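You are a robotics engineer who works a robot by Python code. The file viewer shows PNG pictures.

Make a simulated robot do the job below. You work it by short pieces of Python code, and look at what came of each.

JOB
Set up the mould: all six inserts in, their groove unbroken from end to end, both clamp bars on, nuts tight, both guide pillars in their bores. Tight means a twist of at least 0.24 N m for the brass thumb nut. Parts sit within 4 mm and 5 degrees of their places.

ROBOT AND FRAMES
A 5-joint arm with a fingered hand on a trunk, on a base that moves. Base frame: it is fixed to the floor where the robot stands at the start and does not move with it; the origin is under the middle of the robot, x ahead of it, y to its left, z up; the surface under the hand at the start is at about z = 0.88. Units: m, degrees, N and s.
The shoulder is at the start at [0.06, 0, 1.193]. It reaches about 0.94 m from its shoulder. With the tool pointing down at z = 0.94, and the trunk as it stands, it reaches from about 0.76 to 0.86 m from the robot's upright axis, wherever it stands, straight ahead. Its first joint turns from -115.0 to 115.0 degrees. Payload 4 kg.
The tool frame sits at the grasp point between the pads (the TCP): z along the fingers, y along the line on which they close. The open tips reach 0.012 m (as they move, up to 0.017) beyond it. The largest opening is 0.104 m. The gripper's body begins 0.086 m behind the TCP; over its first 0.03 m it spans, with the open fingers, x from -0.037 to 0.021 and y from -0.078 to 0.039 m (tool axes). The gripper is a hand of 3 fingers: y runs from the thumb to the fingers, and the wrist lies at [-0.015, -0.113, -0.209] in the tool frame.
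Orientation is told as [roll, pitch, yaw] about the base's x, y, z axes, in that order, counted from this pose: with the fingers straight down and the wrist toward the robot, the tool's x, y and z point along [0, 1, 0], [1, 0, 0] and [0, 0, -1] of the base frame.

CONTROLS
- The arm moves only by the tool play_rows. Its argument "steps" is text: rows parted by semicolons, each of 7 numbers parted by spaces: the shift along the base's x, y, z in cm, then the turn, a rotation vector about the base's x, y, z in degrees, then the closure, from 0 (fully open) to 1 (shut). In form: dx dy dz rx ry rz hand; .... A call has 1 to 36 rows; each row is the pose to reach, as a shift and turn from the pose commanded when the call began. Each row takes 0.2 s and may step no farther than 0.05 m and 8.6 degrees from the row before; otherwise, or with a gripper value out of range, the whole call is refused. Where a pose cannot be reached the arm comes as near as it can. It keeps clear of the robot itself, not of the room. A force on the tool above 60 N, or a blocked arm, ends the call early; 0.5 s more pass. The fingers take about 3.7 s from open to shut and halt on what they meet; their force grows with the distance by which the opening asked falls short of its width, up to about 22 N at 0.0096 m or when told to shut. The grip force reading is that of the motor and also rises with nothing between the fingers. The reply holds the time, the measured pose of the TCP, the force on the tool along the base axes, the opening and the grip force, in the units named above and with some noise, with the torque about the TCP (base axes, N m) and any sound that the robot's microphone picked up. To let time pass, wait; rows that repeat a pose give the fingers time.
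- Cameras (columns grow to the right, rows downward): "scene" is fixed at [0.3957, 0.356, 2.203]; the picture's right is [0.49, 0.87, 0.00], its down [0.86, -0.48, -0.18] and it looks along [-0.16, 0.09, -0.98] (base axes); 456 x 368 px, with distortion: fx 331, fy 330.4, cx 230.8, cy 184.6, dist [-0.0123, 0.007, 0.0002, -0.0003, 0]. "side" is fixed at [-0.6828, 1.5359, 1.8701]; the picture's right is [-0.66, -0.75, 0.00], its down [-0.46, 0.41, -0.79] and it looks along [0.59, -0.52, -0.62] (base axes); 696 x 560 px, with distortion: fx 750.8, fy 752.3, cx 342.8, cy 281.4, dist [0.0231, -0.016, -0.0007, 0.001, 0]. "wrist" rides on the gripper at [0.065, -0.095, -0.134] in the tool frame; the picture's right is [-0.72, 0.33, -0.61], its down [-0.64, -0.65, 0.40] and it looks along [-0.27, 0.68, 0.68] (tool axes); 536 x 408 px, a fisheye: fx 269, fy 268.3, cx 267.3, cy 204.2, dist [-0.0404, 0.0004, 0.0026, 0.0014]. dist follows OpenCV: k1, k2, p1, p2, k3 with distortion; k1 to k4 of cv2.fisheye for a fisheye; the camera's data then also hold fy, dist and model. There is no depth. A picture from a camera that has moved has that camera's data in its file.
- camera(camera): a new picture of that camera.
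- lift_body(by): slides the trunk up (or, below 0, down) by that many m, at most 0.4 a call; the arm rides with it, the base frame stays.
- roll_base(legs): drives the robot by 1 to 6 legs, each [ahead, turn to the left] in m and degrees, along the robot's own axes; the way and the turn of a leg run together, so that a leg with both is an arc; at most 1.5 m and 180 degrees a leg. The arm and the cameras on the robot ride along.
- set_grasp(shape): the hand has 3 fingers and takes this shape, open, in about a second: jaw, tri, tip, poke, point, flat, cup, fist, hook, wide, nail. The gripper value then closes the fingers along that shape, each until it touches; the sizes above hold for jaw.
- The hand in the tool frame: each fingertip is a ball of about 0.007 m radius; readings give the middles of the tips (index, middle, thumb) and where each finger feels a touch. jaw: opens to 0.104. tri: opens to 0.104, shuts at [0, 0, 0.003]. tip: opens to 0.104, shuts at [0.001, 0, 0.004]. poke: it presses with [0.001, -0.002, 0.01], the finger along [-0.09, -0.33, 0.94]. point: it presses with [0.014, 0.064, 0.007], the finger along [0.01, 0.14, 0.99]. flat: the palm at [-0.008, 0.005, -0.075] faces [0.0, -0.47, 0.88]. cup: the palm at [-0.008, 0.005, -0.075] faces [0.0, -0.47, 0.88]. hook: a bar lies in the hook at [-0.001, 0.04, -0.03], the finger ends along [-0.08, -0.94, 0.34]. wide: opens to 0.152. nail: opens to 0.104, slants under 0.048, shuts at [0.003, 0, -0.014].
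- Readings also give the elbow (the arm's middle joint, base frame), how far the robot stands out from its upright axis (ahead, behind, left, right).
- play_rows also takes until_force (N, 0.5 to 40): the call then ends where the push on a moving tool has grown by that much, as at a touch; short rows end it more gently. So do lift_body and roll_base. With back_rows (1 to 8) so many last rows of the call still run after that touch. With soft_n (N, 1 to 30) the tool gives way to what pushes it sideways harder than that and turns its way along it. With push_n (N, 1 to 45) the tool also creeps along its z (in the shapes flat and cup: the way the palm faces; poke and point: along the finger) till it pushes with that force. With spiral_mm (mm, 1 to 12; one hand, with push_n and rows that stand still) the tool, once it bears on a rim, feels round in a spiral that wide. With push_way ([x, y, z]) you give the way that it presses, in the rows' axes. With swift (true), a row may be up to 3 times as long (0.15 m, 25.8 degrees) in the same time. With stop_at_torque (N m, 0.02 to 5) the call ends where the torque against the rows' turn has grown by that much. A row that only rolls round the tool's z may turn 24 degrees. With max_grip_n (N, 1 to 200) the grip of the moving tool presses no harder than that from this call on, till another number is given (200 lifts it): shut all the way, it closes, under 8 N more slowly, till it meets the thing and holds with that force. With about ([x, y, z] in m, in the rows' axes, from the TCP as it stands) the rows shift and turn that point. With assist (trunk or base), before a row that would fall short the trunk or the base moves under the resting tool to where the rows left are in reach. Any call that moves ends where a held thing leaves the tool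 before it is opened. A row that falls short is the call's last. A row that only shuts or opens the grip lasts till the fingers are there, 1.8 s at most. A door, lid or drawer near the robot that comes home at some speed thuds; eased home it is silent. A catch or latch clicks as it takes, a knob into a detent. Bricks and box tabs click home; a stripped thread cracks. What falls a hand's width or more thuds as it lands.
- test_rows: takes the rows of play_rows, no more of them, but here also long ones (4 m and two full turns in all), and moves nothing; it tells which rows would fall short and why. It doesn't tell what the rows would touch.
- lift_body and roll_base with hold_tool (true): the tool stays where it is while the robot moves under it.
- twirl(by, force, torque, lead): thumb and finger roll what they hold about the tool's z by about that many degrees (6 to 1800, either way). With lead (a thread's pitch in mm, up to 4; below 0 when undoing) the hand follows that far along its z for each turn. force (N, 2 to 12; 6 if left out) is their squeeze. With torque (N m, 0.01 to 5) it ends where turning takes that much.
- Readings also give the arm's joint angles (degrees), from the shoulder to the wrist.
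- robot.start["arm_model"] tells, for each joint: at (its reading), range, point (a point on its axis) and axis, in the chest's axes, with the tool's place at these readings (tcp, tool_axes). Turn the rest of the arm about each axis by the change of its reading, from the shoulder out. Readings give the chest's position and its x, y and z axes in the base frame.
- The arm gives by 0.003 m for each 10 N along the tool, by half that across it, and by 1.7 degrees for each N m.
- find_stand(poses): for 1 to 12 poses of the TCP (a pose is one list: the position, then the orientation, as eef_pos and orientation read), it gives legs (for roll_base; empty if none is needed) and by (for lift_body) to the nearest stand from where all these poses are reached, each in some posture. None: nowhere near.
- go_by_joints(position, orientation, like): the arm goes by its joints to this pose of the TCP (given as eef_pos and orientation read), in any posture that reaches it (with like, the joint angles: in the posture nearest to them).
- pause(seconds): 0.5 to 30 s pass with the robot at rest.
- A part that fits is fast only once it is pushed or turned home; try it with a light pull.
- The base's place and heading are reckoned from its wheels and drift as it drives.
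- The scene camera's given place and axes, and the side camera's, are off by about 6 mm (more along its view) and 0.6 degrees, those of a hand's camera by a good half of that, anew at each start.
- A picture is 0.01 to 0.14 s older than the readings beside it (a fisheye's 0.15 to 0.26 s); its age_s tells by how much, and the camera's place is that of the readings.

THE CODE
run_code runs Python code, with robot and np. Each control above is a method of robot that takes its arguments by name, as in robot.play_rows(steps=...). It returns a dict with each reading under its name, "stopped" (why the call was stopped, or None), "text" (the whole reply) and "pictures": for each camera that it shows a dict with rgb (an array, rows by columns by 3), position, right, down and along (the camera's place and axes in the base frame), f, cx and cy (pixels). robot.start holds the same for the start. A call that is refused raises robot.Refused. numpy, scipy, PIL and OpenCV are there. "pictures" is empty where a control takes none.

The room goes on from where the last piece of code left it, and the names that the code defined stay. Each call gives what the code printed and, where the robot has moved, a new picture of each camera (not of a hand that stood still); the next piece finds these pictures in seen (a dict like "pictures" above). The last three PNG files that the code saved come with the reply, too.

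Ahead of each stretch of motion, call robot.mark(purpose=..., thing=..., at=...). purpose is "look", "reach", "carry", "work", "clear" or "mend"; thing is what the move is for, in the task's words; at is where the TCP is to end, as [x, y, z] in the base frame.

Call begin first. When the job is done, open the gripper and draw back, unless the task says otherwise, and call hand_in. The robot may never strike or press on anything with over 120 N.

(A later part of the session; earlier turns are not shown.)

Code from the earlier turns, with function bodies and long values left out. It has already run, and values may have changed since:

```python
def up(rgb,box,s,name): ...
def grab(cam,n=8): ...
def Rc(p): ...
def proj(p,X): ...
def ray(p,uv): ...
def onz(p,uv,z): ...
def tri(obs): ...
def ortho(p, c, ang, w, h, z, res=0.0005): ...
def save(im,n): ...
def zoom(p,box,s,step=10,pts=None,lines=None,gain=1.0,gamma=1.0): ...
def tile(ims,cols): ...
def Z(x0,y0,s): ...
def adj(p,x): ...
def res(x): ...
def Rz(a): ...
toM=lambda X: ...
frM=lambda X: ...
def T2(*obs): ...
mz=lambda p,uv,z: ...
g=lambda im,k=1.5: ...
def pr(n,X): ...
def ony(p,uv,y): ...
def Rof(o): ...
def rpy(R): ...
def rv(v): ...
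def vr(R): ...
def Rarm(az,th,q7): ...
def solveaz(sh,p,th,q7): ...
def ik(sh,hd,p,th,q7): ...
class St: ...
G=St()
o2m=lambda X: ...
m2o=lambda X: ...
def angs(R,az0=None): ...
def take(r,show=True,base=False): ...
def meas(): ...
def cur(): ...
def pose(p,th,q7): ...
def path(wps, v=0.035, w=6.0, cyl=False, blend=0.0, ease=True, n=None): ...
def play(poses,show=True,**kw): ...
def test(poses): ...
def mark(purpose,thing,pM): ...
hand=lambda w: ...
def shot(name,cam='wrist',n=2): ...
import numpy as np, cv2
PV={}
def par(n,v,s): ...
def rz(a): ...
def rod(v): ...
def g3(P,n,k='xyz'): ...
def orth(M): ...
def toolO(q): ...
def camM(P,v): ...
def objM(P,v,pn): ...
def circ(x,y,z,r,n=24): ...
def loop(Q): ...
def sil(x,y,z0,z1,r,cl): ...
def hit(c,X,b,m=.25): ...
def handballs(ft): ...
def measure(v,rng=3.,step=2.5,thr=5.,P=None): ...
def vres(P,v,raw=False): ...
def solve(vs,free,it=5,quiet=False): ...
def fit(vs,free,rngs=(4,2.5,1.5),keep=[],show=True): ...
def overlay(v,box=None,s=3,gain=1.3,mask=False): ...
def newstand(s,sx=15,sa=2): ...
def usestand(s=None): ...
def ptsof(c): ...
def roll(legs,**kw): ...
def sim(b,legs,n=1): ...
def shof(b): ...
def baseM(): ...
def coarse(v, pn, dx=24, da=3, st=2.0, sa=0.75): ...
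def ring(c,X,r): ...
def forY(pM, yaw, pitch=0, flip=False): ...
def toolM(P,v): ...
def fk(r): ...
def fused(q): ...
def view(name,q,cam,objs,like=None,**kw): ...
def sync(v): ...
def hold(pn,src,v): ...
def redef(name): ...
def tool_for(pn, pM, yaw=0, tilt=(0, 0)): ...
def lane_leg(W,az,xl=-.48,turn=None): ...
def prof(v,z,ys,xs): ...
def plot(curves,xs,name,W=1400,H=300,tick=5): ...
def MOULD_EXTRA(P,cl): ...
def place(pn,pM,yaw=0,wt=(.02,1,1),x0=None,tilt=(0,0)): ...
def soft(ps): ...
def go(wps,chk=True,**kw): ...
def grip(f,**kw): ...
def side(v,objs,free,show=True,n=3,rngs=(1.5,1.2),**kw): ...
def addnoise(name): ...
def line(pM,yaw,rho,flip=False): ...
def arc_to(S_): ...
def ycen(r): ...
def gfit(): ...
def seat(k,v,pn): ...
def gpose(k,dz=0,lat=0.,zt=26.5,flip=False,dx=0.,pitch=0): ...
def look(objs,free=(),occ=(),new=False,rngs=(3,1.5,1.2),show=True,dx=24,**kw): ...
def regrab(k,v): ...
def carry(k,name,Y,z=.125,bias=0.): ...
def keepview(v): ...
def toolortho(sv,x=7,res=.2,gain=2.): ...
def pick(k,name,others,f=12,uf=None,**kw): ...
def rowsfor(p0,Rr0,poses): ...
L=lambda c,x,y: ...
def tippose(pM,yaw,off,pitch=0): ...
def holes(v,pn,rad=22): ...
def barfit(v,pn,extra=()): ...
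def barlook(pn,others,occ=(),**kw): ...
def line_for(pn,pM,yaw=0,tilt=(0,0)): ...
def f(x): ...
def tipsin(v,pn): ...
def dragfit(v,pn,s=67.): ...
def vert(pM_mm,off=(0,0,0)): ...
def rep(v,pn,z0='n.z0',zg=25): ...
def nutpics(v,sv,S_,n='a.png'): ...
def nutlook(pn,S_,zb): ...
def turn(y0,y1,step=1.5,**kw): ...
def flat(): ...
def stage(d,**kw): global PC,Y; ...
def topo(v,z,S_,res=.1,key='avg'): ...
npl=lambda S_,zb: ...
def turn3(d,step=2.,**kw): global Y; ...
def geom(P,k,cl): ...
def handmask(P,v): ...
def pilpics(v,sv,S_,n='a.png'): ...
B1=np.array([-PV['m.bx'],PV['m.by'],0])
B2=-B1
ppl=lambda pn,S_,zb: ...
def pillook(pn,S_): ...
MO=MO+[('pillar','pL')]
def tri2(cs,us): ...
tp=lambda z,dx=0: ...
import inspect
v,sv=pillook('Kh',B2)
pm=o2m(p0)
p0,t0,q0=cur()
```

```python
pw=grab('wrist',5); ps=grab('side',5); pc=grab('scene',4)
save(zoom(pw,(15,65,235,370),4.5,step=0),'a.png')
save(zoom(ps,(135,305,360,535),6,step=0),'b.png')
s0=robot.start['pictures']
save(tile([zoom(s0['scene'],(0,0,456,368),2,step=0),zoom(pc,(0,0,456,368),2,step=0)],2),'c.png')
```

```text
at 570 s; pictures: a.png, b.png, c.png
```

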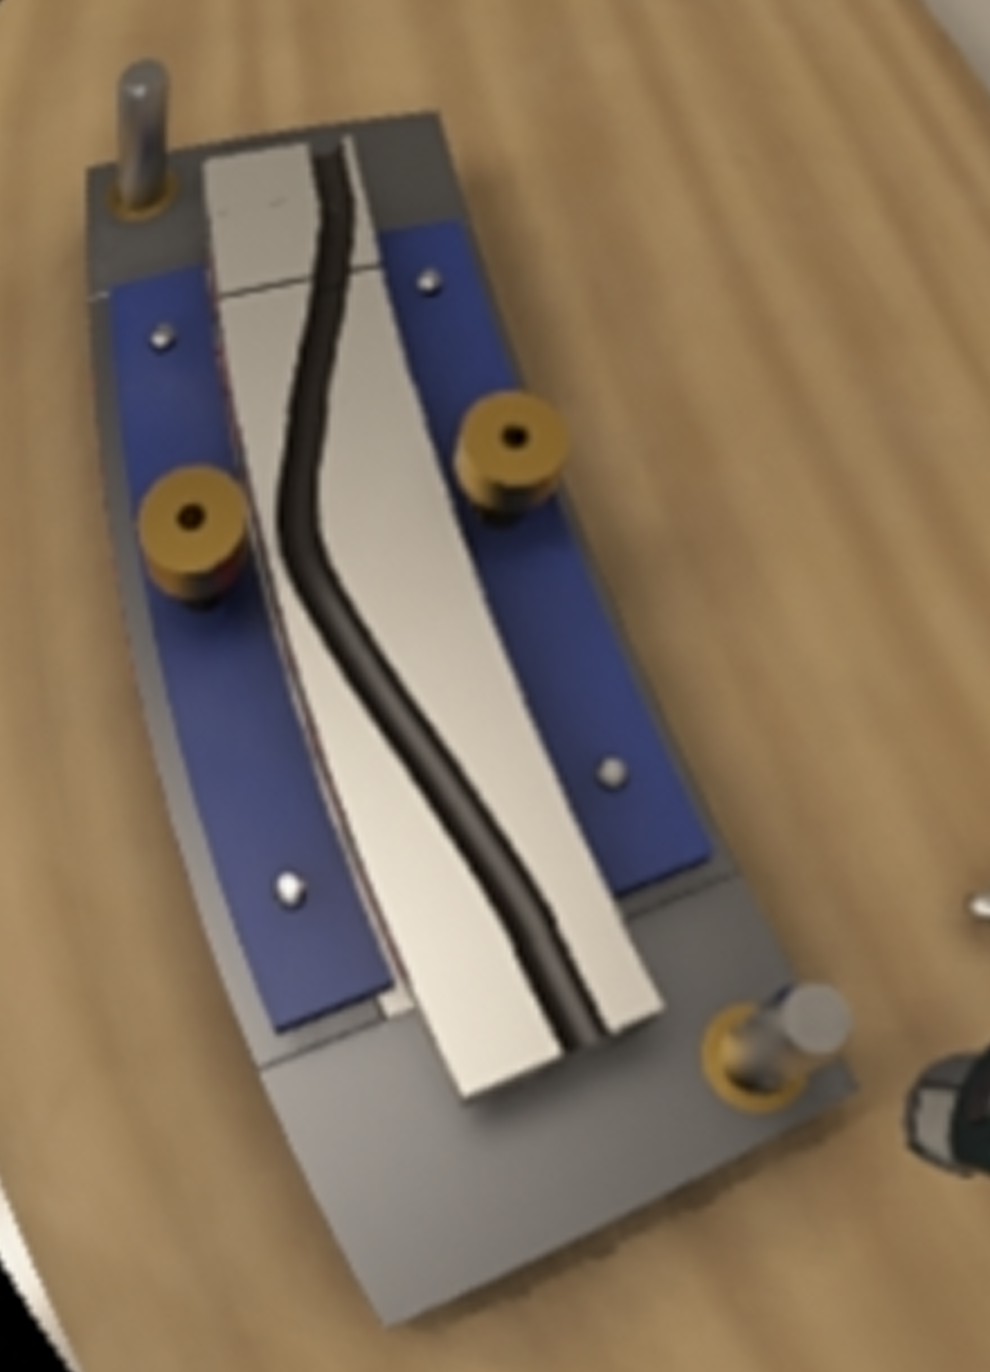

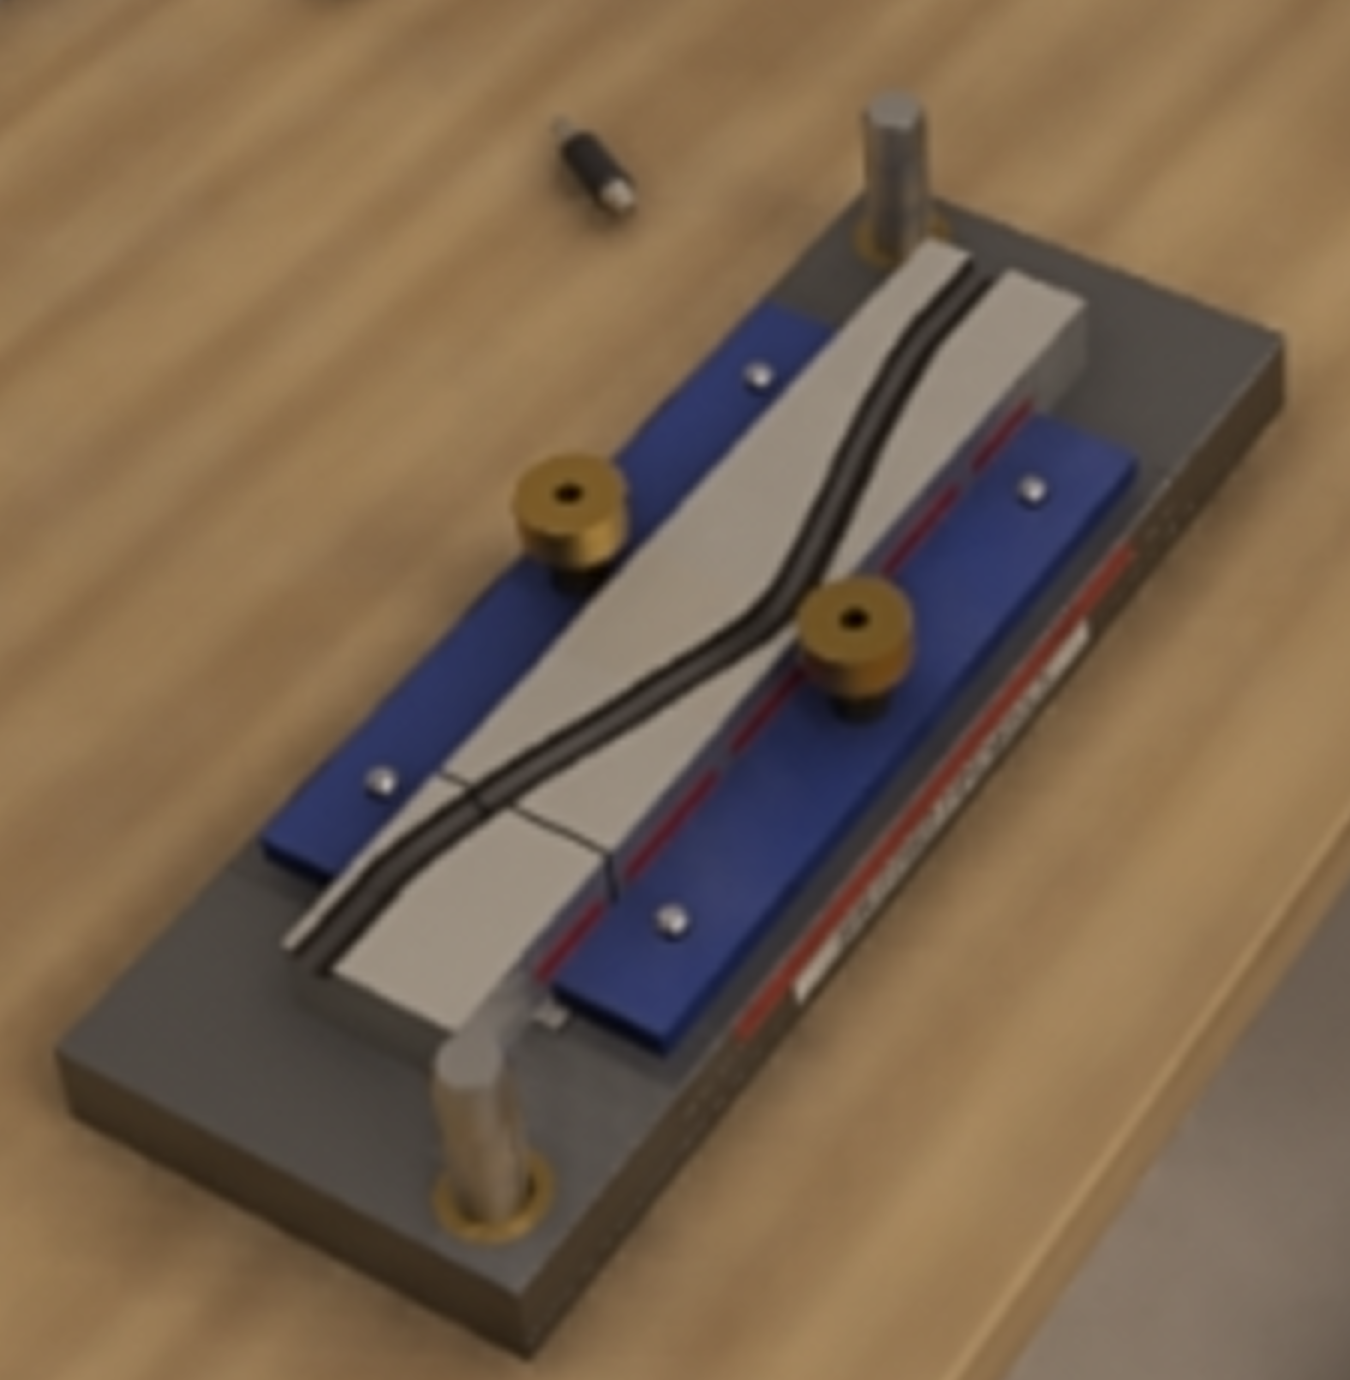

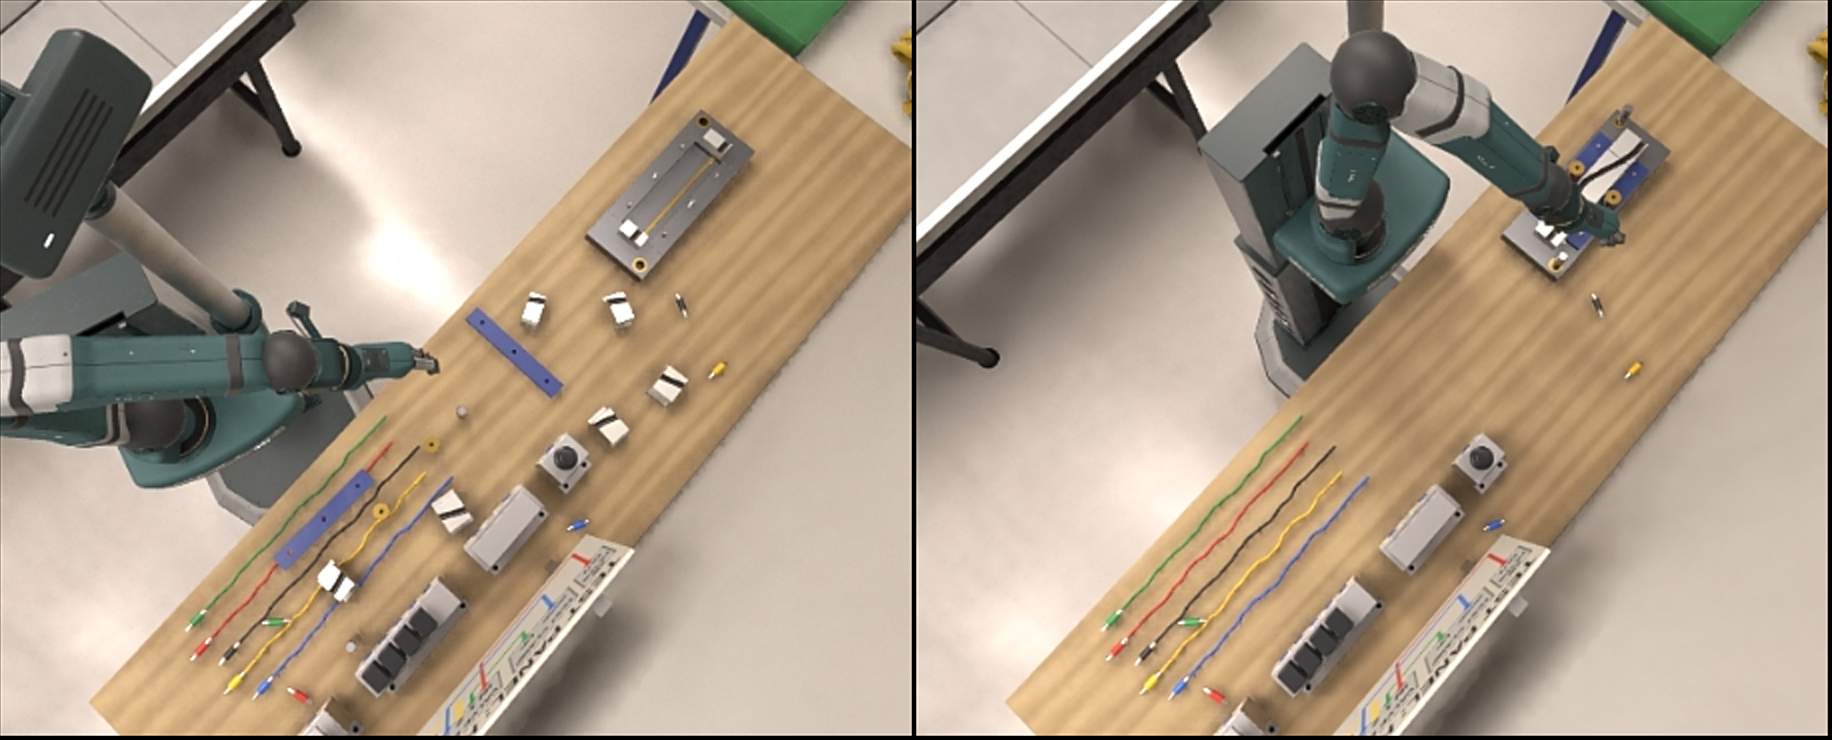

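```python
print({k:round(float(PV[k]),2) for k in PV if k.split('.')[0] in ('pL','nR','nF','barR','barF')}, B1,B2)
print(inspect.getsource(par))
for k in [k for k in list(PV) if k.startswith('pL.')]:
    c=k.split('.')[1]
    val={'x':B2[0],'y':B2[1]}.get(c,PV[k] if c=='z' else 0.)
    par('pR.'+c,float(val),3.)
ob=MO+[('pillar','pR')]
v=look(ob,['pR.*'],rngs=(5,3,1.5,1.2),show=False)
sv=side(v,ob,['pR.*','pL.*','nR.*','nF.*'],show=False)
print({k:round(float(PV[k]),2) for k in PV if k.split('.')[0] in ('pL','pR','nR','nF')})
for pn in ('pL','pR'):
    p,R=objM(PV,v,pn);print(pn,'bottom',np.round(p+R@[0,0,PV['p.z0']],1),'top',np.round(p+R@[0,0,PV['p.H']],1),'lean',np.round(np.degrees(np.arccos(R[2,2])),1))
```

```text
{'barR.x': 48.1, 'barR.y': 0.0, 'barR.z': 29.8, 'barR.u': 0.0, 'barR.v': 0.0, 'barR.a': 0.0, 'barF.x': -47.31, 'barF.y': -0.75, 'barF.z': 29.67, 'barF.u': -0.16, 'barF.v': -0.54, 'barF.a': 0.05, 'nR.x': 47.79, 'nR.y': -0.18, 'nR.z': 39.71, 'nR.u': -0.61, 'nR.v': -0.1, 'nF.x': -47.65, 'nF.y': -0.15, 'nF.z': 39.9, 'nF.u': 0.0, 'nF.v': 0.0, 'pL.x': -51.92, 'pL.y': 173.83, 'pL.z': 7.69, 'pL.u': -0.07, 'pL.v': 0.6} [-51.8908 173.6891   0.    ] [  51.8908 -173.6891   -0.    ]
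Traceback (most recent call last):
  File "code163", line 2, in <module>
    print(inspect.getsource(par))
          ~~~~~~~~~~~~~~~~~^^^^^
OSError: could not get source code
at 570 s; pictures: none, as the robot has not moved
```

```python
for k in [k for k in list(PV) if k.startswith('pL.')]:
    c=k.split('.')[1]
    val={'x':B2[0],'y':B2[1]}.get(c,PV[k] if c=='z' else 0.)
    par('pR.'+c,float(val),3.)
ob=MO+[('pillar','pR')]
v=look(ob,['pR.*'],rngs=(5,3,1.5,1.2),show=False)
sv=side(v,ob,['pR.*','pL.*','nR.*','nF.*'],show=False)
print({k:round(float(PV[k]),2) for k in PV if k.split('.')[0] in ('pL','pR','nR','nF')})
for pn in ('pL','pR'):
    p,R=objM(PV,v,pn);print(pn,'bottom',np.round(p+R@[0,0,PV['p.z0']],1),'top',np.round(p+R@[0,0,PV['p.H']],1),'lean',np.round(np.degrees(np.arccos(R[2,2])),1))
```

```text
w133 tool M [  53.8 -175.8  201. ] [ 6.04 -0.26 30.76]
{'nR.x': 47.72, 'nR.y': 0.19, 'nR.z': 39.87, 'nR.u': 0.32, 'nR.v': -0.1, 'nF.x': -47.58, 'nF.y': -0.01, 'nF.z': 39.79, 'nF.u': 0.17, 'nF.v': -0.48, 'pL.x': -51.87, 'pL.y': 173.67, 'pL.z': 7.49, 'pL.u': -0.43, 'pL.v': 0.48, 'pR.x': 53.01, 'pR.y': -173.46, 'pR.z': 7.8, 'pR.u': -0.17, 'pR.v': -0.98}
pL bottom [-51.9 173.7   5.7] top [-51.2 174.2  80.8] lean 0.6
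pR bottom [  53.  -173.5    6. ] top [  51.8 -173.2   81.1] lean 1.0
at 570 s; pictures: none, as the robot has not moved
```

Request:
hand_in()

```text
Handed in.
```

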